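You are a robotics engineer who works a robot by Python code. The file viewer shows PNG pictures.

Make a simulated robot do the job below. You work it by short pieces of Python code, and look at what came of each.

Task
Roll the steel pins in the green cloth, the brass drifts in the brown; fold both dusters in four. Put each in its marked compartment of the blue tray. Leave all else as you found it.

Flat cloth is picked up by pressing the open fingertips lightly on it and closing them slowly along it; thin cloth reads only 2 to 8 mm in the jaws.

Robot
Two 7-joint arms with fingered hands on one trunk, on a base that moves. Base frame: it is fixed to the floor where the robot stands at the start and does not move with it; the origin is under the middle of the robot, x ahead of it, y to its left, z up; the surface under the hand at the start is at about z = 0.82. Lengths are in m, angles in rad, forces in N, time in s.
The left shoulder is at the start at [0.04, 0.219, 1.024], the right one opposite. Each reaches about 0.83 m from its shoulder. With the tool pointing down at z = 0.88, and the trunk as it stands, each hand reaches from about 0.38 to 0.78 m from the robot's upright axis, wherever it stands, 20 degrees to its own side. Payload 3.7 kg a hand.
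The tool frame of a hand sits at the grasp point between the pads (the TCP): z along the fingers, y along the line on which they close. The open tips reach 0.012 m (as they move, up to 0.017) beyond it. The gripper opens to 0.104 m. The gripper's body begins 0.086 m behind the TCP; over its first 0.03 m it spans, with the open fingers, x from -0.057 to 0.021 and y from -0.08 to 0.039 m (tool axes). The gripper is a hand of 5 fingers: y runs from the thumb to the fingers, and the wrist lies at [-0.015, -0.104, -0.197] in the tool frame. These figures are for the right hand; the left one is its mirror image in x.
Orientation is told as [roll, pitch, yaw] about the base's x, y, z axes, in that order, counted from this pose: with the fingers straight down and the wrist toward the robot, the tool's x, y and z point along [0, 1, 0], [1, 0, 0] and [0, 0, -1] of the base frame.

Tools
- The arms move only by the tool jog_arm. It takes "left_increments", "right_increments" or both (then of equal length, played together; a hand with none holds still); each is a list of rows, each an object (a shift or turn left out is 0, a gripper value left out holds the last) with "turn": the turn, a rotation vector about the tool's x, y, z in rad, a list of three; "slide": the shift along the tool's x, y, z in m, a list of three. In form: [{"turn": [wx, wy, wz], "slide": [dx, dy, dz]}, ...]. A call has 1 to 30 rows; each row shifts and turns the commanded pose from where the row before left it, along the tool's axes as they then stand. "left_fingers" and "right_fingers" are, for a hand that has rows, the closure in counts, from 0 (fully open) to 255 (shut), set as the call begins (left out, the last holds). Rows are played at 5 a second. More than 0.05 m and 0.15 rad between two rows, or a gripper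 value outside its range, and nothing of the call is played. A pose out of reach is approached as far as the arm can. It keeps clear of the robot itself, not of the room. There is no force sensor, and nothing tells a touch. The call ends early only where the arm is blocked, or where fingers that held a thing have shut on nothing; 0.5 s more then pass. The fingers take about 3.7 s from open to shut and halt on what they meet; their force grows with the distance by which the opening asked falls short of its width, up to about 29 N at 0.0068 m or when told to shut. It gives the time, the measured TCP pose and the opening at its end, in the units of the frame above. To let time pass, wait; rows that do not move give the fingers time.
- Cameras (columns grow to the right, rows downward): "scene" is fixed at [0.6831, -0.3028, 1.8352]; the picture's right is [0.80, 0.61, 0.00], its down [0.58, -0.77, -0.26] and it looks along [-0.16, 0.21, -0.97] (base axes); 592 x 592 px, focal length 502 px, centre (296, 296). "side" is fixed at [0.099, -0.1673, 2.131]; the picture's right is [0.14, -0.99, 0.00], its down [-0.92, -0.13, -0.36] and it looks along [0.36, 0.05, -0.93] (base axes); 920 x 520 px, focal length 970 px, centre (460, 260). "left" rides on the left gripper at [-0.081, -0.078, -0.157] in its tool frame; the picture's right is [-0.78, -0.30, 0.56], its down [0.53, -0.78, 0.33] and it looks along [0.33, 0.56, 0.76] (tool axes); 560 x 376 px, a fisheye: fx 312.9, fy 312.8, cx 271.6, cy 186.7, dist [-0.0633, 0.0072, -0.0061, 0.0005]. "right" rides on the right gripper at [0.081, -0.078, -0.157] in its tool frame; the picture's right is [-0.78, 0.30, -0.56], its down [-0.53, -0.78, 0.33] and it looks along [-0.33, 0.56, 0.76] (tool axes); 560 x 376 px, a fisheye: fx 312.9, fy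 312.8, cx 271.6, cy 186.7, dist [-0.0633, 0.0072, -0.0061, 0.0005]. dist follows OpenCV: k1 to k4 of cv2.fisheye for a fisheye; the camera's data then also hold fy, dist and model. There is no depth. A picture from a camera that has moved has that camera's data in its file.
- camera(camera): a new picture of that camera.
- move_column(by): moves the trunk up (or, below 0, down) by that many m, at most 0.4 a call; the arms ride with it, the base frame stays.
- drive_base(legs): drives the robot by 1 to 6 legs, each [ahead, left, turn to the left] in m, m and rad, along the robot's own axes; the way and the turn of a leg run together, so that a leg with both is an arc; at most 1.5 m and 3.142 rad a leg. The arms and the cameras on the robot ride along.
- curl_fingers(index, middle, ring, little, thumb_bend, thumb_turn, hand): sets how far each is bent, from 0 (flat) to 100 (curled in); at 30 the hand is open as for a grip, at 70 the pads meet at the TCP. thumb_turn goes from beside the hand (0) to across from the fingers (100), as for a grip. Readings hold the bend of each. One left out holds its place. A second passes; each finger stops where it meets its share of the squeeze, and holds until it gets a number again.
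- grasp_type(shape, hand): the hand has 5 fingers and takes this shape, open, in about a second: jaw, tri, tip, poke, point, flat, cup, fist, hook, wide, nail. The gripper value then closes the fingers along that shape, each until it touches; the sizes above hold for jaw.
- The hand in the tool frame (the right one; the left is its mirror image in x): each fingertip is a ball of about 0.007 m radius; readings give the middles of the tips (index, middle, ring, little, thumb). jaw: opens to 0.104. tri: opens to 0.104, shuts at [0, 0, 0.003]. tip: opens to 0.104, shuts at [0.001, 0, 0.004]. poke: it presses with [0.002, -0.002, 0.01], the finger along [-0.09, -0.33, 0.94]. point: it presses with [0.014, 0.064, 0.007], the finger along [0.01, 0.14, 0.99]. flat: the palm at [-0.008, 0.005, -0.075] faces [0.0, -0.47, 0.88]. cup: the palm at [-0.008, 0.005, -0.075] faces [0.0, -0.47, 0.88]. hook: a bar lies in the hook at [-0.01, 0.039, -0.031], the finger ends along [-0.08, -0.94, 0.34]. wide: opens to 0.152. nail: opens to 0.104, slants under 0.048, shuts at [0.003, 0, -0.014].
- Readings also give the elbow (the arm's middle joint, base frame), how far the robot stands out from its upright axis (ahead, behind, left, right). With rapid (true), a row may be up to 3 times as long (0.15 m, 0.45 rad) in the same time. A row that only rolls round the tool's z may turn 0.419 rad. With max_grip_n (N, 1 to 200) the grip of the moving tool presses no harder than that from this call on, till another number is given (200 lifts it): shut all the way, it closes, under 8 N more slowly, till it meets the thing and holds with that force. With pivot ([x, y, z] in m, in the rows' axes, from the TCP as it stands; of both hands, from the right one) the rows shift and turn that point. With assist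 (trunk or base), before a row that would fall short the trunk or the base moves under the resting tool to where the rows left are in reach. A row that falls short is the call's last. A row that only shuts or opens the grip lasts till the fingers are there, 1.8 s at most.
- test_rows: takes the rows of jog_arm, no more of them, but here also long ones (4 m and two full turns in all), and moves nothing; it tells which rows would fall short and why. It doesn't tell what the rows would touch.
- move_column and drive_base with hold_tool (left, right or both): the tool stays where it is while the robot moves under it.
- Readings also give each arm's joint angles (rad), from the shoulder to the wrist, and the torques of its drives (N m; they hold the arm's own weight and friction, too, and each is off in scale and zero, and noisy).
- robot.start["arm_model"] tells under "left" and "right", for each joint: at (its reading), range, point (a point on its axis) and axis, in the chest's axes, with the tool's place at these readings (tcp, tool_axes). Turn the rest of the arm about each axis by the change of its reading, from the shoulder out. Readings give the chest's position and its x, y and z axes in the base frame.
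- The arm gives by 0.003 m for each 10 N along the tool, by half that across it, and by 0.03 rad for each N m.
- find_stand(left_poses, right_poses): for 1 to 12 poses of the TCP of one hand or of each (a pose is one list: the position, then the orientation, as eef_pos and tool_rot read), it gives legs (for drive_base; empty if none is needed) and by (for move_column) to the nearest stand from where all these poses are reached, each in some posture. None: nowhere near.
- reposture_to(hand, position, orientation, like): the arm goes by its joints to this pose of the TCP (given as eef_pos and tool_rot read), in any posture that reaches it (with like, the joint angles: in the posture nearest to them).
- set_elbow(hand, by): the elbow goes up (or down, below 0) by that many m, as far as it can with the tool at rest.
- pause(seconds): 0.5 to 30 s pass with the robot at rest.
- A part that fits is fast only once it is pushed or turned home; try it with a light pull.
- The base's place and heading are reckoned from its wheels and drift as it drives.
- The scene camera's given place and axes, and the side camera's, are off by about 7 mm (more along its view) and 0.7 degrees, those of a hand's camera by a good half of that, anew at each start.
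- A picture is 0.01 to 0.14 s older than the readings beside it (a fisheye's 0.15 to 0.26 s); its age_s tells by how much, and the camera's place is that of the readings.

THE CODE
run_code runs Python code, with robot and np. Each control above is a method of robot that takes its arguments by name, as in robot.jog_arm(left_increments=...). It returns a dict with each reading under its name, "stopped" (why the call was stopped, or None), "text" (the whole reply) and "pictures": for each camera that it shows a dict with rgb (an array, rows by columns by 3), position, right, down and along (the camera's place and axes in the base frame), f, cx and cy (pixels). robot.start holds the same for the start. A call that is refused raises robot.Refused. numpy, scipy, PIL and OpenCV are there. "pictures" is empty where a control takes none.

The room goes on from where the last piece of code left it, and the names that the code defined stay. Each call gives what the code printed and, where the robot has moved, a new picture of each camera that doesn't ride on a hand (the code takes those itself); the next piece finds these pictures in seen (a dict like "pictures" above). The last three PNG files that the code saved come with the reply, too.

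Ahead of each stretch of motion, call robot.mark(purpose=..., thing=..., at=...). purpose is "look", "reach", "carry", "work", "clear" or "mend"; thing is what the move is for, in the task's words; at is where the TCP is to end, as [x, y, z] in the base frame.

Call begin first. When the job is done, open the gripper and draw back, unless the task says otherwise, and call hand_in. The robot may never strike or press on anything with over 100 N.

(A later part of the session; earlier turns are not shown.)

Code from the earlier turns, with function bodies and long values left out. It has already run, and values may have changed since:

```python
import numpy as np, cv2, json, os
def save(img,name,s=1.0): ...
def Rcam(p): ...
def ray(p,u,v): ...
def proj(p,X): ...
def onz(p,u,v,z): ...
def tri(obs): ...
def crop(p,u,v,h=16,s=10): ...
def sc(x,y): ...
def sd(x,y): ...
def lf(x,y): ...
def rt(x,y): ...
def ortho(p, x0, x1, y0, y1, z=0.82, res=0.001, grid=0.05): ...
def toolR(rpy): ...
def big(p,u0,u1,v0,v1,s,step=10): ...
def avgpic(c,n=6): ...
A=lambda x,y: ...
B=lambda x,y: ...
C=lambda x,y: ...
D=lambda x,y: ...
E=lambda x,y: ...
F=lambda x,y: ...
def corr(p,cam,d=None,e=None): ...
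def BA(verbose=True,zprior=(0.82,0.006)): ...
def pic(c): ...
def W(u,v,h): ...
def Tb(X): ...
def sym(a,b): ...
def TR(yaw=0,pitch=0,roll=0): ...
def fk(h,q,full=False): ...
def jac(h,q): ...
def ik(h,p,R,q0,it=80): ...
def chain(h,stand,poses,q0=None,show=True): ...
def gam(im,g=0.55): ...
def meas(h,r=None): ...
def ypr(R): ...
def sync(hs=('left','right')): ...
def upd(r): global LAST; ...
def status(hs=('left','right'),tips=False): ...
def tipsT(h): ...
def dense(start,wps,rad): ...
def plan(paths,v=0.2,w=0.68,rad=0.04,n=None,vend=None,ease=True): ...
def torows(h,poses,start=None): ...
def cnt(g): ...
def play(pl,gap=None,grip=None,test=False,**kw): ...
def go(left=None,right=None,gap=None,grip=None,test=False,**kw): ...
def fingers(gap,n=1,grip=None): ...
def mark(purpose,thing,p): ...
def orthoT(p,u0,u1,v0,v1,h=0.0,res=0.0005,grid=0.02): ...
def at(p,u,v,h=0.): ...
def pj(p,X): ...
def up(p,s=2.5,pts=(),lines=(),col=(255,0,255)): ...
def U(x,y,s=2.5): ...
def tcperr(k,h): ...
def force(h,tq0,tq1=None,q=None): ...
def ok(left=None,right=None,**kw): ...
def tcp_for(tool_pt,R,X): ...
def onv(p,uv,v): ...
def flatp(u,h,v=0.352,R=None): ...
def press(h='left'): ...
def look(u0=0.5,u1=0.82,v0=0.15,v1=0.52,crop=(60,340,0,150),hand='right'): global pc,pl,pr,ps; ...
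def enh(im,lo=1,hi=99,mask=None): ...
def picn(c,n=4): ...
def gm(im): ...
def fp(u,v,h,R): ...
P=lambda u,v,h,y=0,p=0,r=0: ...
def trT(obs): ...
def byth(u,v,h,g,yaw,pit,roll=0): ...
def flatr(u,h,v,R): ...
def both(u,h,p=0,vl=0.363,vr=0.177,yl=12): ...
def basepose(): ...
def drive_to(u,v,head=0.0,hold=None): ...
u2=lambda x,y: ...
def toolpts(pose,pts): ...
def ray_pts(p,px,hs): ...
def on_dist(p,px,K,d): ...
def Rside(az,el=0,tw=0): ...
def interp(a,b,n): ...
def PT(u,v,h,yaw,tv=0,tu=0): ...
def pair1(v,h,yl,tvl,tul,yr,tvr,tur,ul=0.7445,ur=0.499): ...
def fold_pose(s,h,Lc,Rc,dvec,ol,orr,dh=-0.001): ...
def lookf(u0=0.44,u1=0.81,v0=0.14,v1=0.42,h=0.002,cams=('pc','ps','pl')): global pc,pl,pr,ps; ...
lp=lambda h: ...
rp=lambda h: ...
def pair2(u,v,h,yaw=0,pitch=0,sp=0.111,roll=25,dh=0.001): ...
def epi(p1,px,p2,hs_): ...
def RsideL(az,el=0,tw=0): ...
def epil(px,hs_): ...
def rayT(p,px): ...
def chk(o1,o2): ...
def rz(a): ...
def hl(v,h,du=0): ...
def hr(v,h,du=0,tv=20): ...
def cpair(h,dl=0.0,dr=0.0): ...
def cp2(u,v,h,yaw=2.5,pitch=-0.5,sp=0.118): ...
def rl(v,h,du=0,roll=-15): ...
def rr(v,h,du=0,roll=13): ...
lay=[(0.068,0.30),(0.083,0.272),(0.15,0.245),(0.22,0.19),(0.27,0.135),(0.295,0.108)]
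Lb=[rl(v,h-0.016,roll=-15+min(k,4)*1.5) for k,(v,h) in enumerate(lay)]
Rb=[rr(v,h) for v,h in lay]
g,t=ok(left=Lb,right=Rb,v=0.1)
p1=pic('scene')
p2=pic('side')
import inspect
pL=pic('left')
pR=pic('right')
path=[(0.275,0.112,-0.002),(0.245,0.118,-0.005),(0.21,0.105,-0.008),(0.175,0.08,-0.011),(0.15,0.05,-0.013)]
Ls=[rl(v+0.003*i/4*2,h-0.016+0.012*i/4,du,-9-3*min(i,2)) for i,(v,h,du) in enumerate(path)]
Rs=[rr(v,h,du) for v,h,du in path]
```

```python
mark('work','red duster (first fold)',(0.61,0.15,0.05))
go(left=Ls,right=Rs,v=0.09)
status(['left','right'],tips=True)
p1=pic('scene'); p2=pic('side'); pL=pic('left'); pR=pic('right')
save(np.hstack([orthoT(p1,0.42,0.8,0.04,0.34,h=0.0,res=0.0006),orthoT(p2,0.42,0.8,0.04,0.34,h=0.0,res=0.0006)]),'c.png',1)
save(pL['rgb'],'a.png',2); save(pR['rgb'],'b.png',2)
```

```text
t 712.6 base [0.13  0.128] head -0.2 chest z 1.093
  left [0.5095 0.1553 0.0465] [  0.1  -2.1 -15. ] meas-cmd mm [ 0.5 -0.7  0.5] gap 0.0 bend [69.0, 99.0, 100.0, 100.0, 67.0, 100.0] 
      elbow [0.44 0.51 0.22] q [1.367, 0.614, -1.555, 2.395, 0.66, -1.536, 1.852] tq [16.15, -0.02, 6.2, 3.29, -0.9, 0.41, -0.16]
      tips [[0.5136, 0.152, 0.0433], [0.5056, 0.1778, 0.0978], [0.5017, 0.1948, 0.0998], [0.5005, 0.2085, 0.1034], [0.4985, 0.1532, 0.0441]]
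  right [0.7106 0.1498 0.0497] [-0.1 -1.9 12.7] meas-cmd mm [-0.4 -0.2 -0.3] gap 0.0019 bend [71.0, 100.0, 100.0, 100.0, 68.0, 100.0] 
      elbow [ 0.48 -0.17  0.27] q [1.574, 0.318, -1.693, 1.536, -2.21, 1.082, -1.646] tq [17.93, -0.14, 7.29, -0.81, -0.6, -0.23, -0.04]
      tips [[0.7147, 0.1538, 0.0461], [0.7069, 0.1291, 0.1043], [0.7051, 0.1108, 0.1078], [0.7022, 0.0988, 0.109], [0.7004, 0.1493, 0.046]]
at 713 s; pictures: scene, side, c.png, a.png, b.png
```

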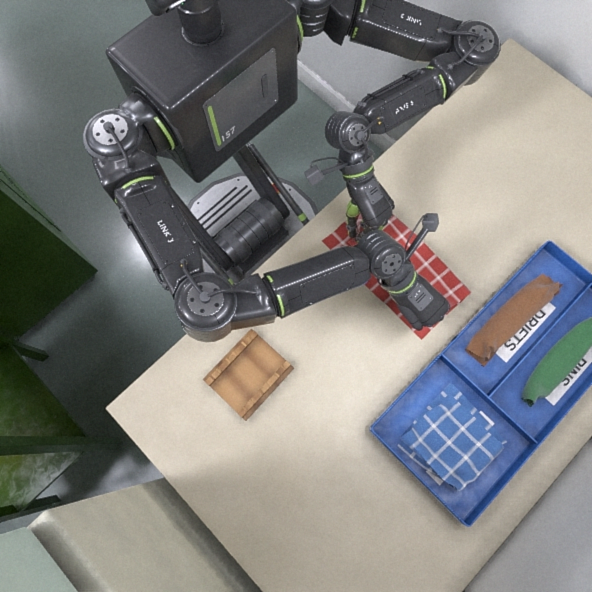

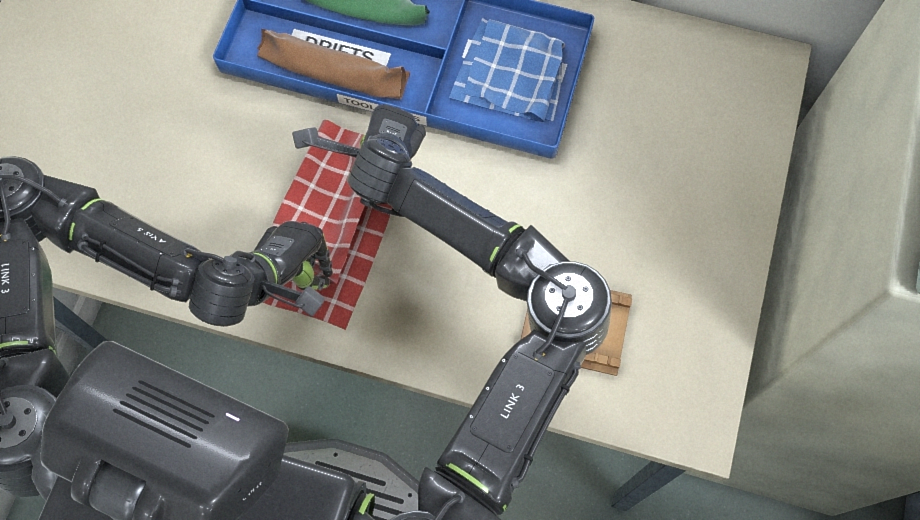

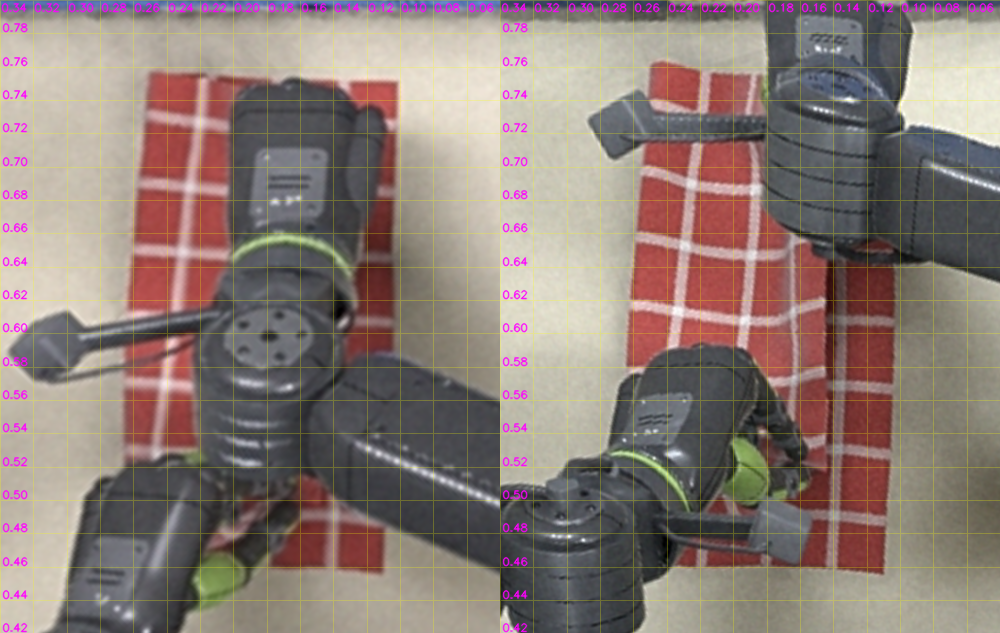

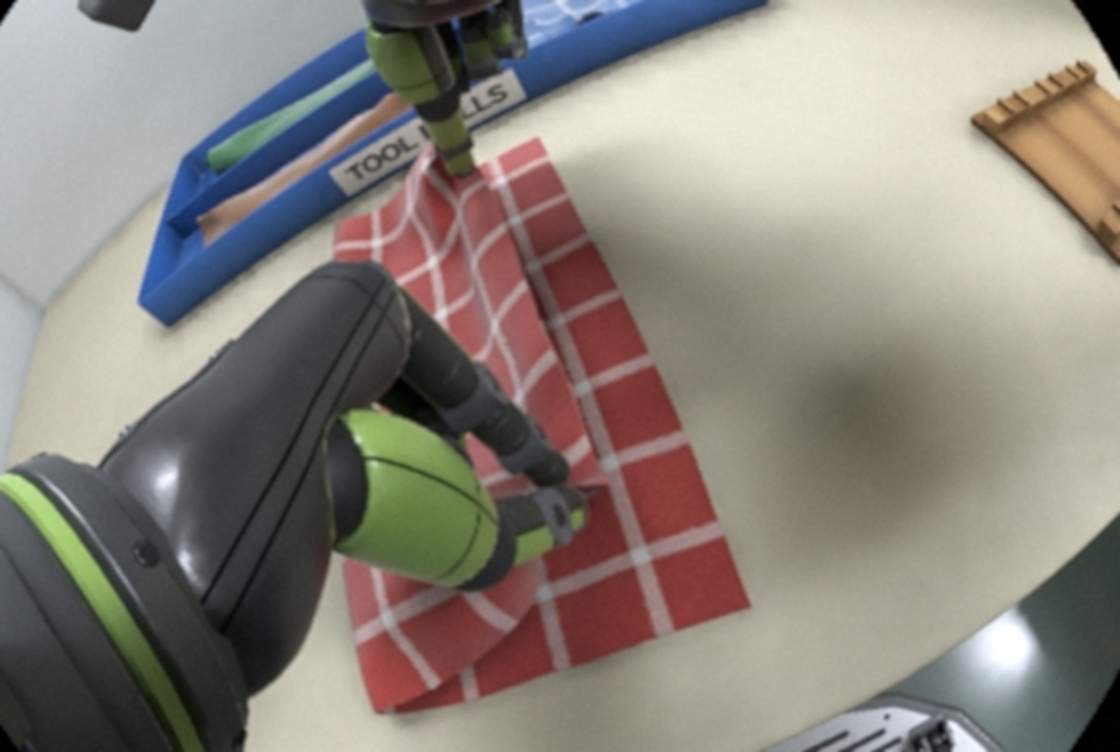

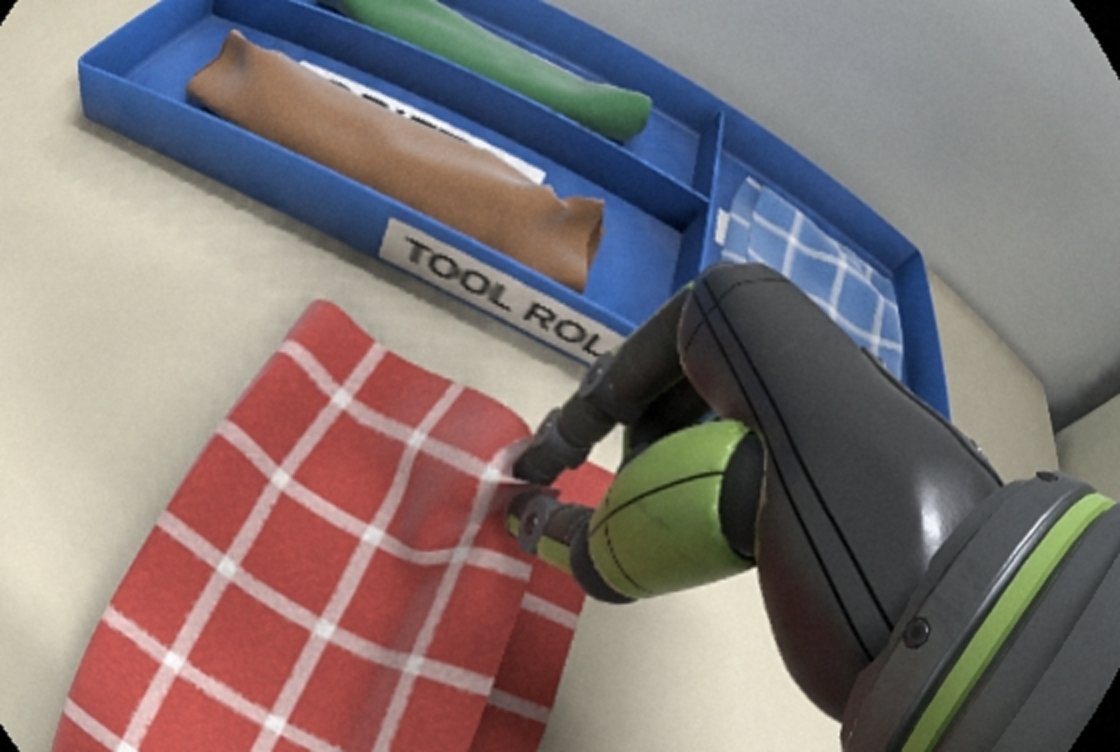

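```python
pL=picn('left',4); p1=picn('scene',4); p2=picn('side',4)
save(big(pL,150,400,180,376,4,10),'a.png',1)
save(big(p1,310,400,195,275,10,10),'b.png',1)
save(big(p2,255,385,215,335,7,10),'c.png',1)
```

```text
at 713 s; pictures: a.png, b.png, c.png
```

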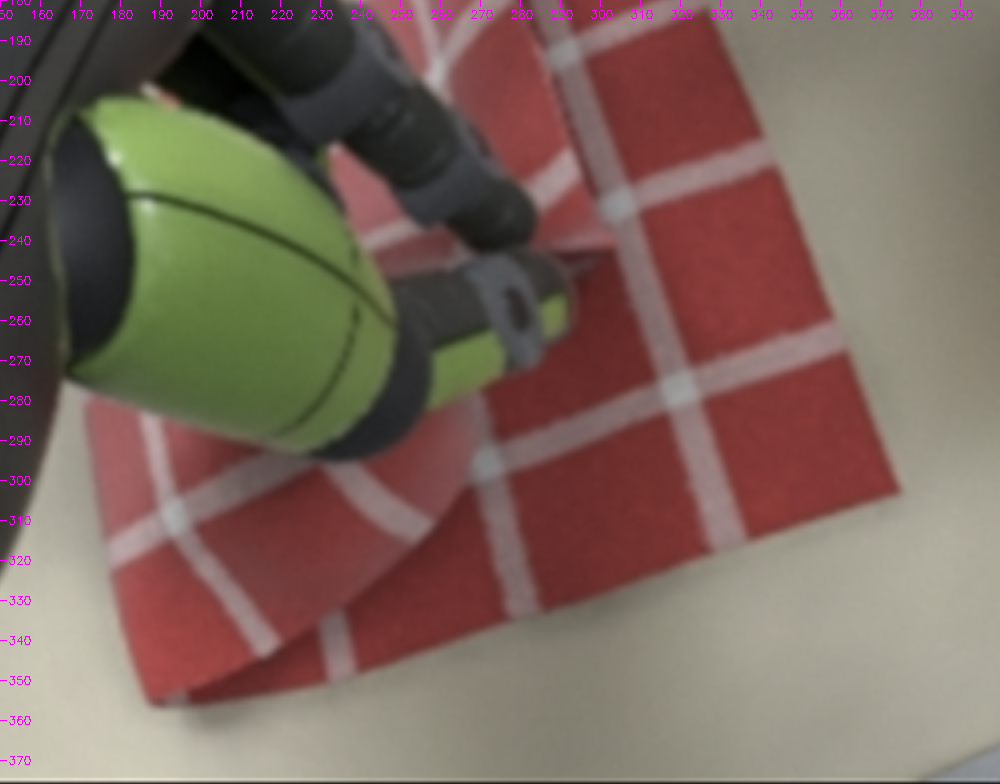

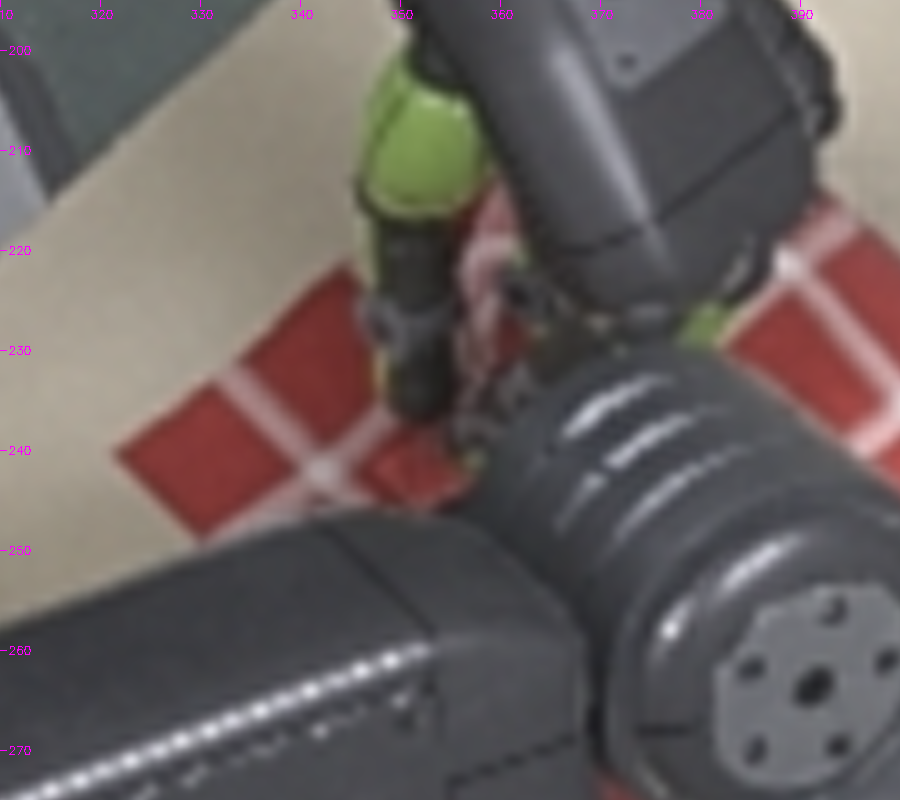

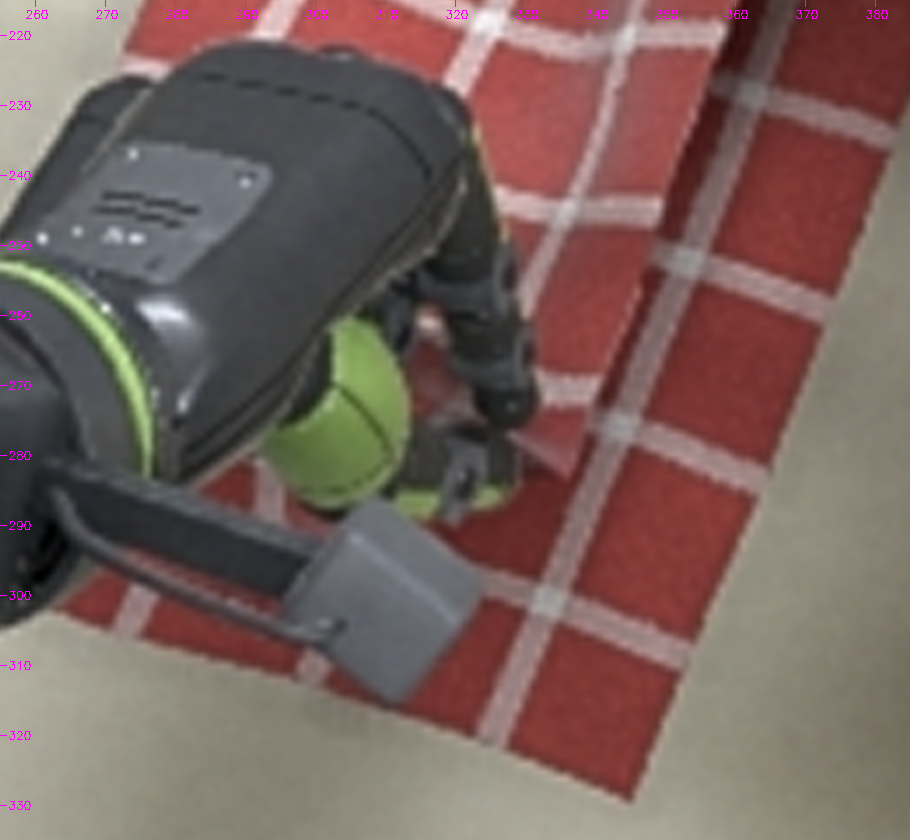

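```python
print('left cam',Tb(pL['position']))
print(chk((pL,(303,242)),(p2,(336.5,283))))
for X in [(0.509,0.143,0.04),(0.509,0.143,0.005),(0.509,0.16,0.005),(0.50,0.16,0.005),(0.52,0.16,0.005),(0.50,0.17,0.01),(0.49,0.17,0.01)]:
    print(X,np.round(pj(pL,np.array(X)),1),np.round(pj(p2,np.array(X)),1))
def onh(p,px,h):
    from scipy.optimize import least_squares
    r=least_squares(lambda x:np.array(pj(p,np.array([x[0],x[1],h])))-np.array(px),[Tb(p['position'])[0]+0.1,0.18] if Tb(p['position'])[2]<0.5 else [0.6,0.18])
    return np.round([r.x[0],r.x[1],h],4)
for px in [(187,355),(218,341),(257,311),(268,296),(267,280),(290,250),(375,303),(281,333),(331,316)]:
    print(px,[onh(pL,px,h).tolist() for h in (0.002,0.015,0.03)])
pR=picn('right',4)
save(big(pR,140,340,130,300,5,10),'a.png',1)
save(big(pL,150,300,50,160,7,10),'b.png',1)
```

```text
left cam [0.4226 0.1155 0.2188]
[0.5168 0.1426 0.0067] res [0.3 1.3] [ 0.3 -0.7]
[0.5168 0.1426 0.0067]
(0.509, 0.143, 0.04) [293.1 237. ] [331.9 279.3]
(0.509, 0.143, 0.005) [306.8 253.2] [334.8 287.6]
(0.509, 0.16, 0.005) [286.1 262.2] [323.5 284.4]
(0.5, 0.16, 0.005) [289.8 272.8] [321.4 290.1]
(0.52, 0.16, 0.005) [281.7 249.7] [326.1 277.4]
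(0.5, 0.17, 0.01) [275.3 276.3] [314.3 287.1]
(0.49, 0.17, 0.01) [279.3 288.5] [311.9 293.5]
(187, 355) [[0.4635, 0.2652, 0.002], [0.4611, 0.2562, 0.015], [0.4582, 0.2458, 0.03]]
(218, 341) [[0.4685, 0.2328, 0.002], [0.4657, 0.2257, 0.015], [0.4626, 0.2176, 0.03]]
(257, 311) [[0.482, 0.194, 0.002], [0.4785, 0.1893, 0.015], [0.4744, 0.1839, 0.03]]
(268, 296) [[0.4903, 0.1822, 0.002], [0.4862, 0.1782, 0.015], [0.4815, 0.1736, 0.03]]
(267, 280) [[0.5027, 0.1792, 0.002], [0.4979, 0.1753, 0.015], [0.4924, 0.1709, 0.03]]
(290, 250) [[0.5183, 0.1546, 0.002], [0.5126, 0.1522, 0.015], [0.5059, 0.1495, 0.03]]
(375, 303) [[0.4537, 0.1118, 0.002], [0.4518, 0.1121, 0.015], [0.4497, 0.1123, 0.03]]
(281, 333) [[0.4594, 0.1814, 0.002], [0.4572, 0.1774, 0.015], [0.4547, 0.1729, 0.03]]
(331, 316) [[0.4581, 0.1433, 0.002], [0.4559, 0.1417, 0.015], [0.4535, 0.1397, 0.03]]
at 713 s; pictures: a.png, b.png
```

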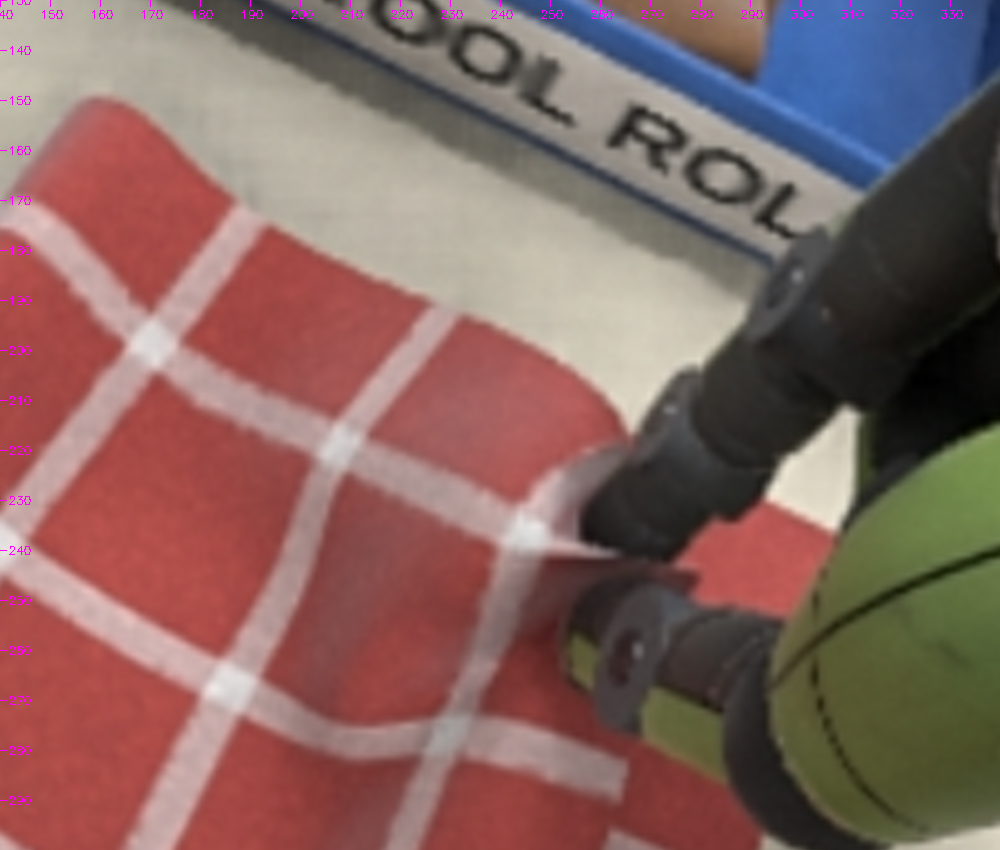

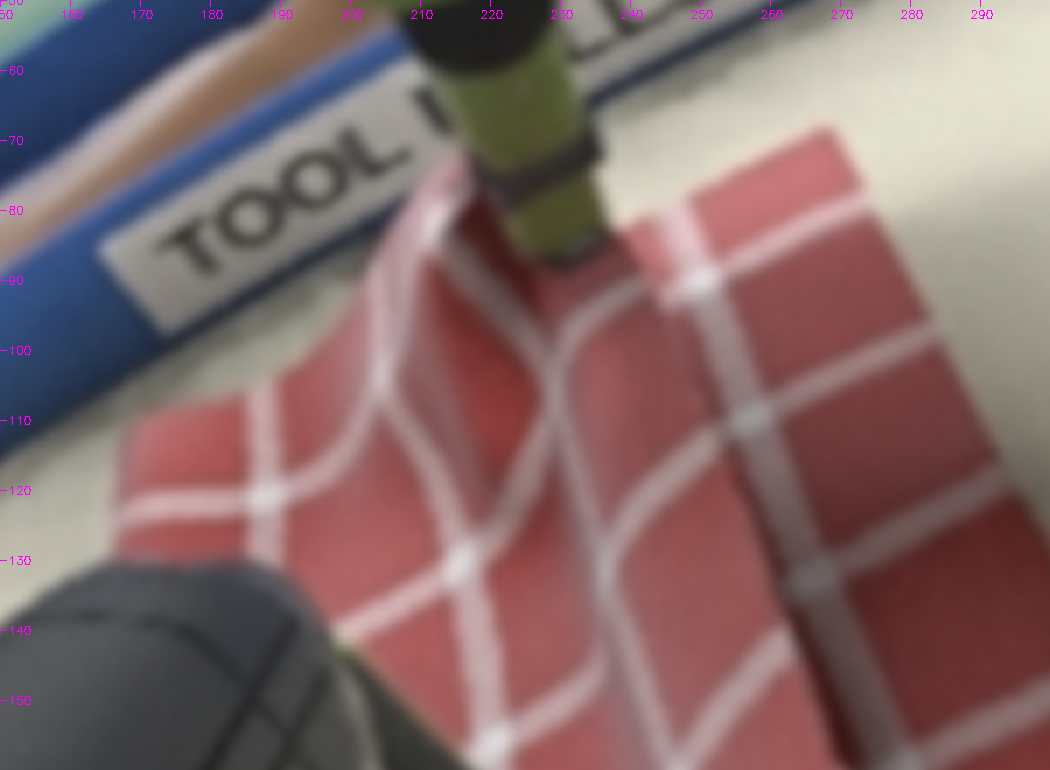

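```python
Ls=[P(0.503,0.157,0.064,0,3,-17),P(0.487,0.153,0.068,0,10,-20)]
Rs=[P(0.708,0.155,0.062,0,-2,13),P(0.697,0.158,0.068,0,0,13)]
g,t=ok(left=Ls,right=Rs); print(g,t)
if g:
    mark('work','red duster (first fold, near corner)',(0.487,0.153,0.068))
    go(left=Ls,right=Rs,v=0.05)
    status(['left','right'],tips=True)
    p1=picn('scene',2); p2=picn('side',2); pL=picn('left',2); pR=picn('right',2)
    save(np.hstack([orthoT(p1,0.42,0.8,0.04,0.34,h=0.0,res=0.0006),orthoT(p2,0.42,0.8,0.04,0.34,h=0.0,res=0.0006)]),'c.png',1)
    save(big(pL,150,420,150,376,4,10),'a.png',1); save(pR['rgb'],'b.png',2)
```

```text
True every row is in reach
t 713.9 base [0.13  0.128] head -0.2 chest z 1.093
  left [0.4882 0.1523 0.0685] [ -0.   10.2 -20.1] meas-cmd mm [ 1.2 -0.7  0.5] gap 0.0 bend [68.0, 99.0, 100.0, 100.0, 67.0, 100.0] 
      elbow [0.43 0.52 0.23] q [1.384, 0.667, -1.414, 2.368, 0.983, -1.464, 1.82] tq [15.87, -2.03, 5.7, 3.88, -0.41, 0.63, -0.22]
      tips [[0.4916, 0.1487, 0.0648], [0.495, 0.1792, 0.1173], [0.4914, 0.1964, 0.1186], [0.4909, 0.2104, 0.1211], [0.4772, 0.1506, 0.0675]]
  right [0.696  0.1582 0.0679] [-0.  0. 13.] meas-cmd mm [-1.   0.2 -0.1] gap 0.0019 bend [71.0, 100.0, 100.0, 100.0, 68.0, 100.0] 
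      elbow [ 0.48 -0.17  0.28] q [1.606, 0.309, -1.667, 1.564, -2.143, 1.133, -1.648] tq [17.8, 1.42, 7.46, -1.57, -0.93, -0.38, 0.0]
      tips [[0.6999, 0.1623, 0.0642], [0.6941, 0.1372, 0.1225], [0.6925, 0.119, 0.126], [0.6897, 0.1069, 0.1272], [0.6857, 0.1577, 0.0645]]
at 714 s; pictures: scene, side, c.png, a.png, b.png
```

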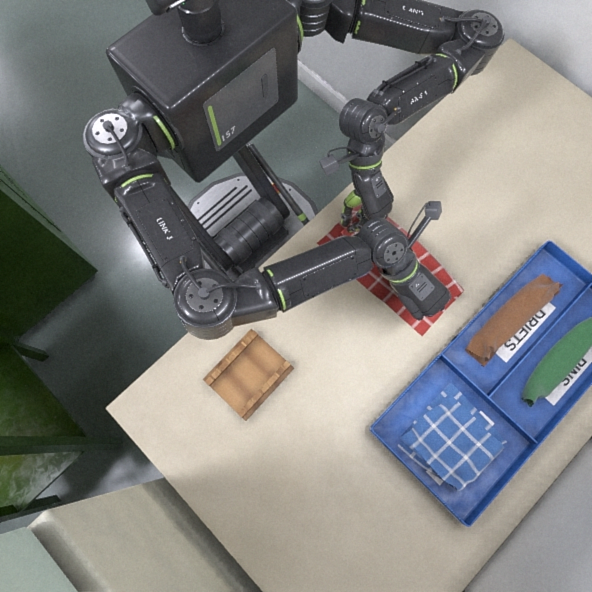

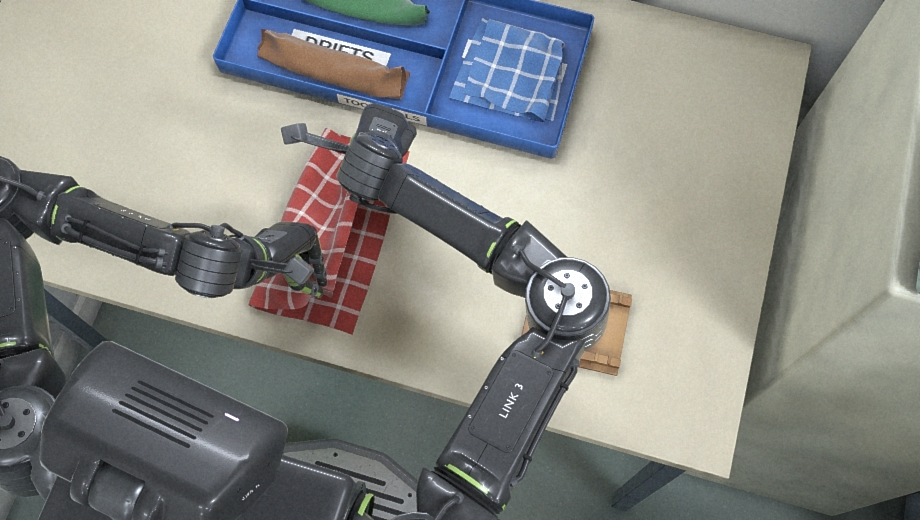

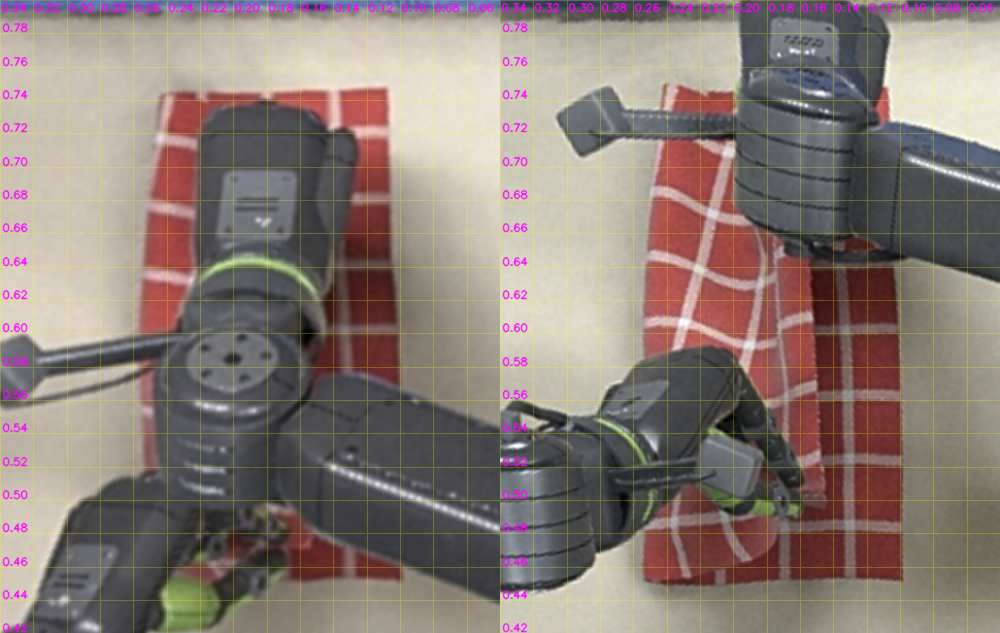

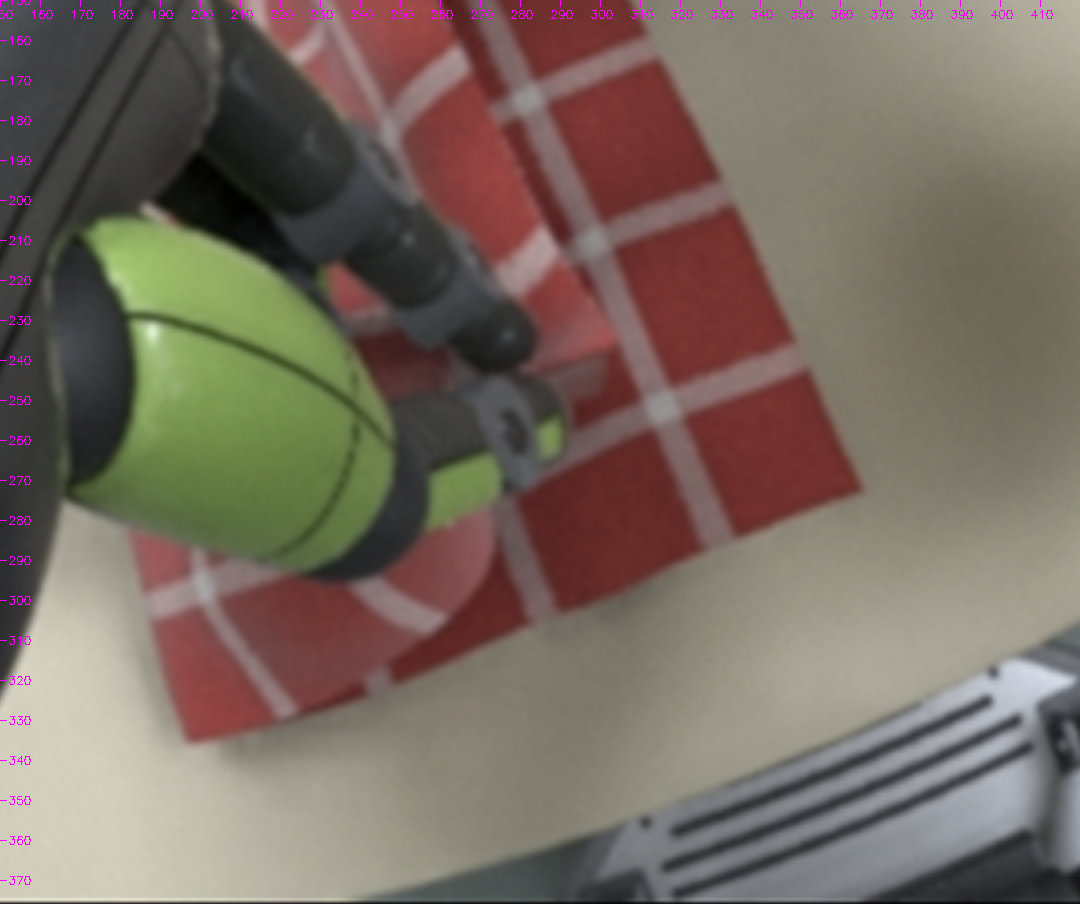

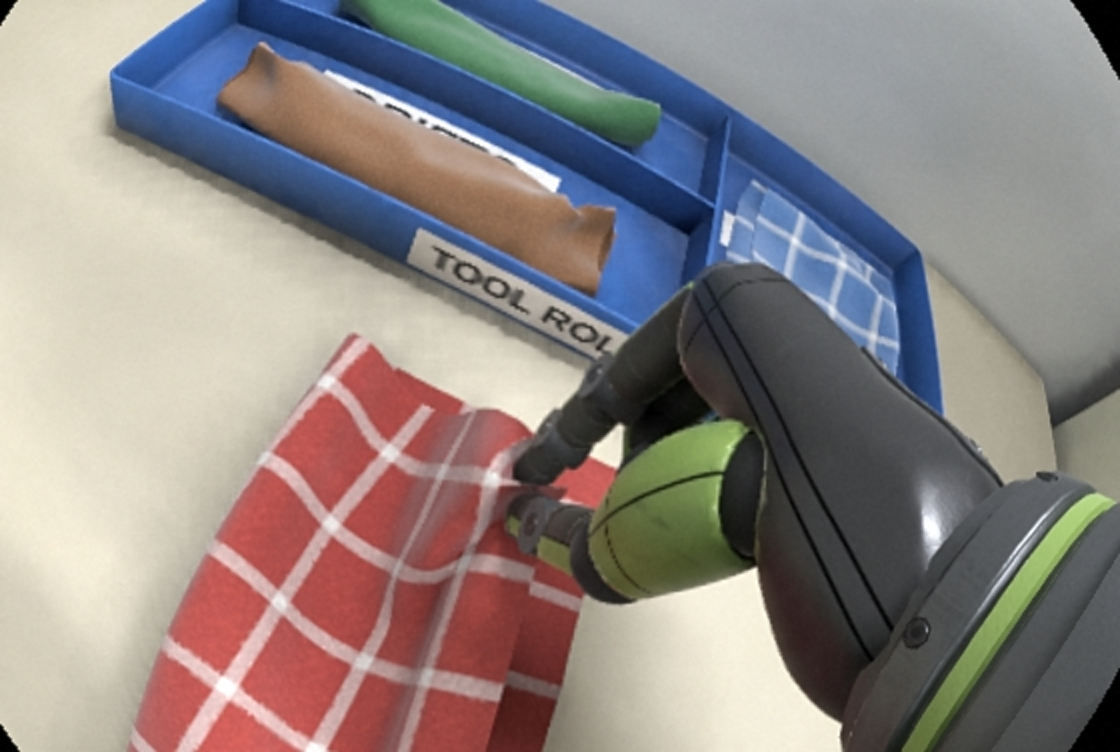

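```python
Ls=[P(0.502,0.153,0.067,0,4,-24),P(0.516,0.152,0.066,0,0,-28)]
Rs=[P(0.711,0.150,0.062,0,-5,8),P(0.724,0.139,0.045,0,-11,3)]
g,t=ok(left=Ls,right=Rs); print(g,t)
if g:
    mark('work','red duster (first fold, far corner)',(0.724,0.139,0.045))
    go(left=Ls,right=Rs,v=0.05)
    status(['left','right'],tips=True)
    p1=picn('scene',2); p2=picn('side',2); pL=picn('left',2); pR=picn('right',2)
    save(np.hstack([orthoT(p1,0.42,0.8,0.04,0.34,h=0.0,res=0.0006),orthoT(p2,0.42,0.8,0.04,0.34,h=0.0,res=0.0006)]),'c.png',1)
    save(pL['rgb'],'a.png',2); save(big(pR,130,360,120,320,4,10),'b.png',1)
```

```text
True every row is in reach
t 715.4 base [0.13  0.128] head -0.2 chest z 1.093
  left [0.5166 0.1521 0.0664] [ -0.1   0.1 -27.7] meas-cmd mm [0.6 0.1 0.4] gap 0.0 bend [67.0, 100.0, 100.0, 100.0, 69.0, 100.0] 
      elbow [0.4  0.55 0.21] q [1.279, 0.763, -1.431, 2.405, 0.688, -1.304, 1.836] tq [15.56, -1.2, 6.74, 4.31, -0.8, 0.63, -0.18]
      tips [[0.5206, 0.1482, 0.0638], [0.5143, 0.1858, 0.1139], [0.5122, 0.2049, 0.112], [0.5103, 0.2167, 0.1118], [0.5083, 0.155, 0.0628]]
  right [0.7237 0.1392 0.0452] [ -0.1 -10.8   3.1] meas-cmd mm [-0.3  0.2  0.2] gap 0.0019 bend [71.0, 100.0, 100.0, 100.0, 68.0, 100.0] 
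      elbow [ 0.48 -0.16  0.28] q [1.6, 0.258, -1.784, 1.552, -2.396, 1.182, -1.571] tq [18.04, 0.34, 7.13, -1.26, -0.92, -0.04, 0.0]
      tips [[0.7284, 0.1425, 0.0417], [0.7111, 0.1279, 0.1012], [0.7082, 0.1106, 0.1073], [0.7048, 0.0989, 0.11], [0.7142, 0.1381, 0.0401]]
at 716 s; pictures: scene, side, c.png, a.png, b.png
```

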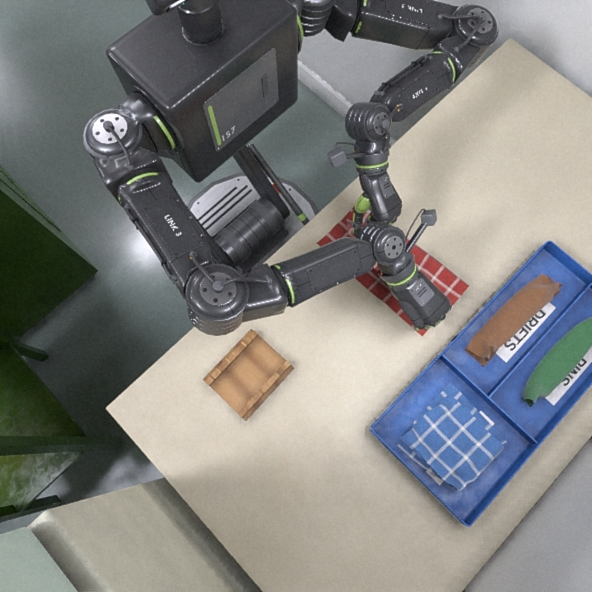

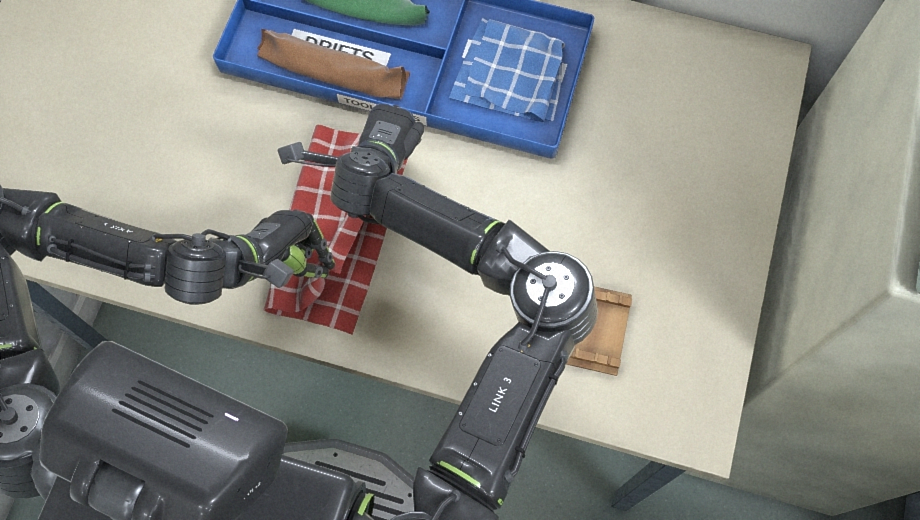

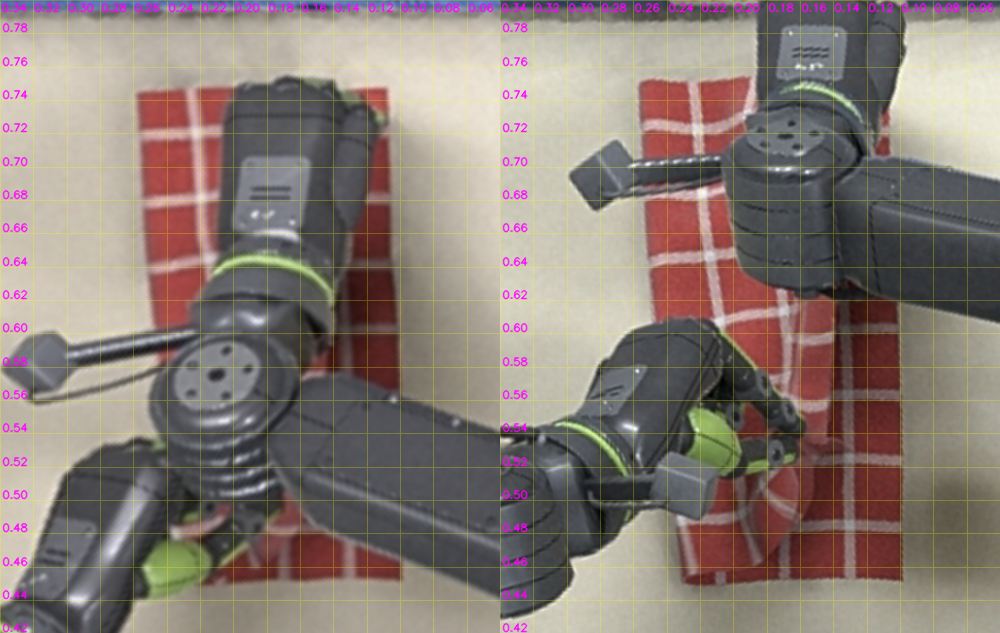

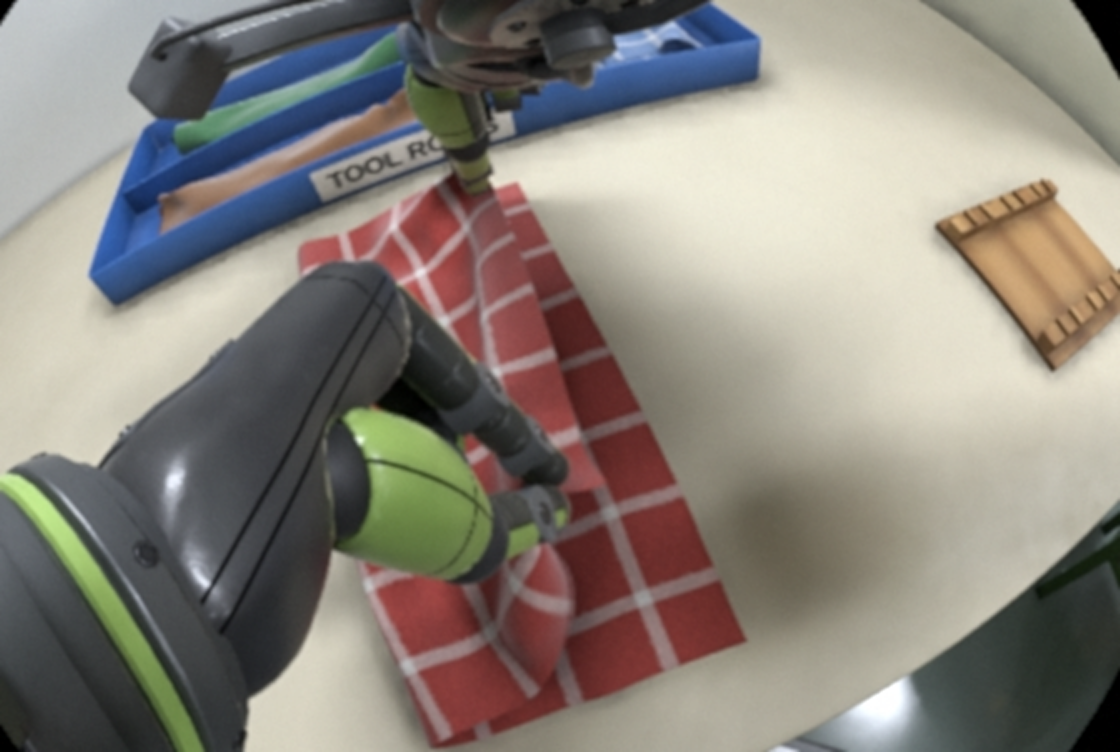

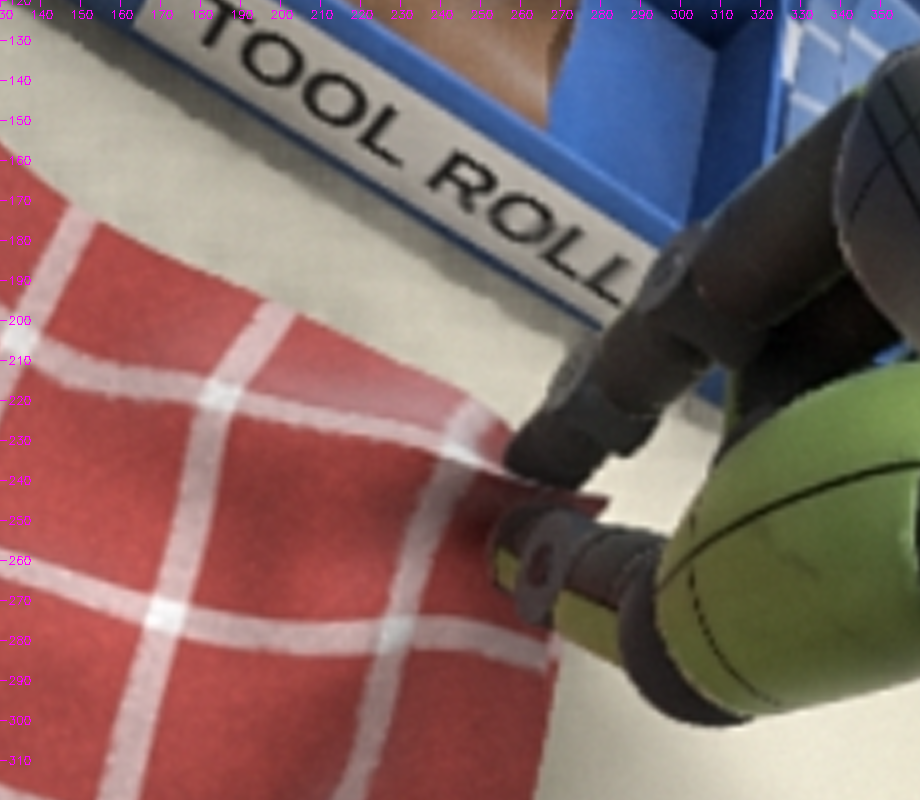

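```python
Ls=[P(0.511,0.156,0.063,0,2,-28),P(0.503,0.160,0.060,0,5,-28)]
Rs=[P(0.721,0.138,0.032,0,-10,5),P(0.714,0.138,0.0215,0,-4,9)]
g,t=ok(left=Ls,right=Rs); print(g,t)
if g:
    mark('work','red duster (first fold, far corner)',(0.714,0.138,0.0215))
    go(left=Ls,right=Rs,v=0.04)
    status(['left','right'],tips=True)
    p1=picn('scene',2); p2=picn('side',2); pL=picn('left',2); pR=picn('right',2)
    save(np.hstack([orthoT(p1,0.42,0.8,0.04,0.34,h=0.0,res=0.0006),orthoT(p2,0.42,0.8,0.04,0.34,h=0.0,res=0.0006)]),'c.png',1)
    save(pL['rgb'],'a.png',2); save(big(pR,130,360,120,320,4,10),'b.png',1)
```

```text
True every row is in reach
t 717.4 base [0.13  0.128] head -0.2 chest z 1.093
  left [0.5036 0.1598 0.0603] [ -0.1   4.9 -28.2] meas-cmd mm [ 0.6 -0.2  0.3] gap 0.0 bend [70.0, 96.0, 98.0, 99.0, 70.0, 100.0] 
      elbow [0.4  0.56 0.21] q [1.292, 0.801, -1.436, 2.41, 0.782, -1.272, 1.834] tq [14.78, 0.26, 6.08, 3.09, -0.79, 0.61, -0.12]
      tips [[0.5046, 0.157, 0.0581], [0.5034, 0.1911, 0.1027], [0.5014, 0.2107, 0.1003], [0.4994, 0.2222, 0.1008], [0.4944, 0.1607, 0.0573]]
  right [0.7146 0.1379 0.0214] [-0.1 -4.   8.8] meas-cmd mm [ 0.6 -0.1 -0.1] gap 0.0019 bend [71.0, 100.0, 100.0, 100.0, 68.0, 100.0] 
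      elbow [ 0.48 -0.17  0.26] q [1.55, 0.307, -1.754, 1.532, -2.299, 1.08, -1.613] tq [17.35, -0.28, 7.0, -0.49, -0.7, -0.15, 0.05]
      tips [[0.7188, 0.1417, 0.0177], [0.7088, 0.121, 0.0771], [0.7068, 0.103, 0.0818], [0.7038, 0.0911, 0.0837], [0.7046, 0.1372, 0.0173]]
at 718 s; pictures: scene, side, c.png, a.png, b.png
```

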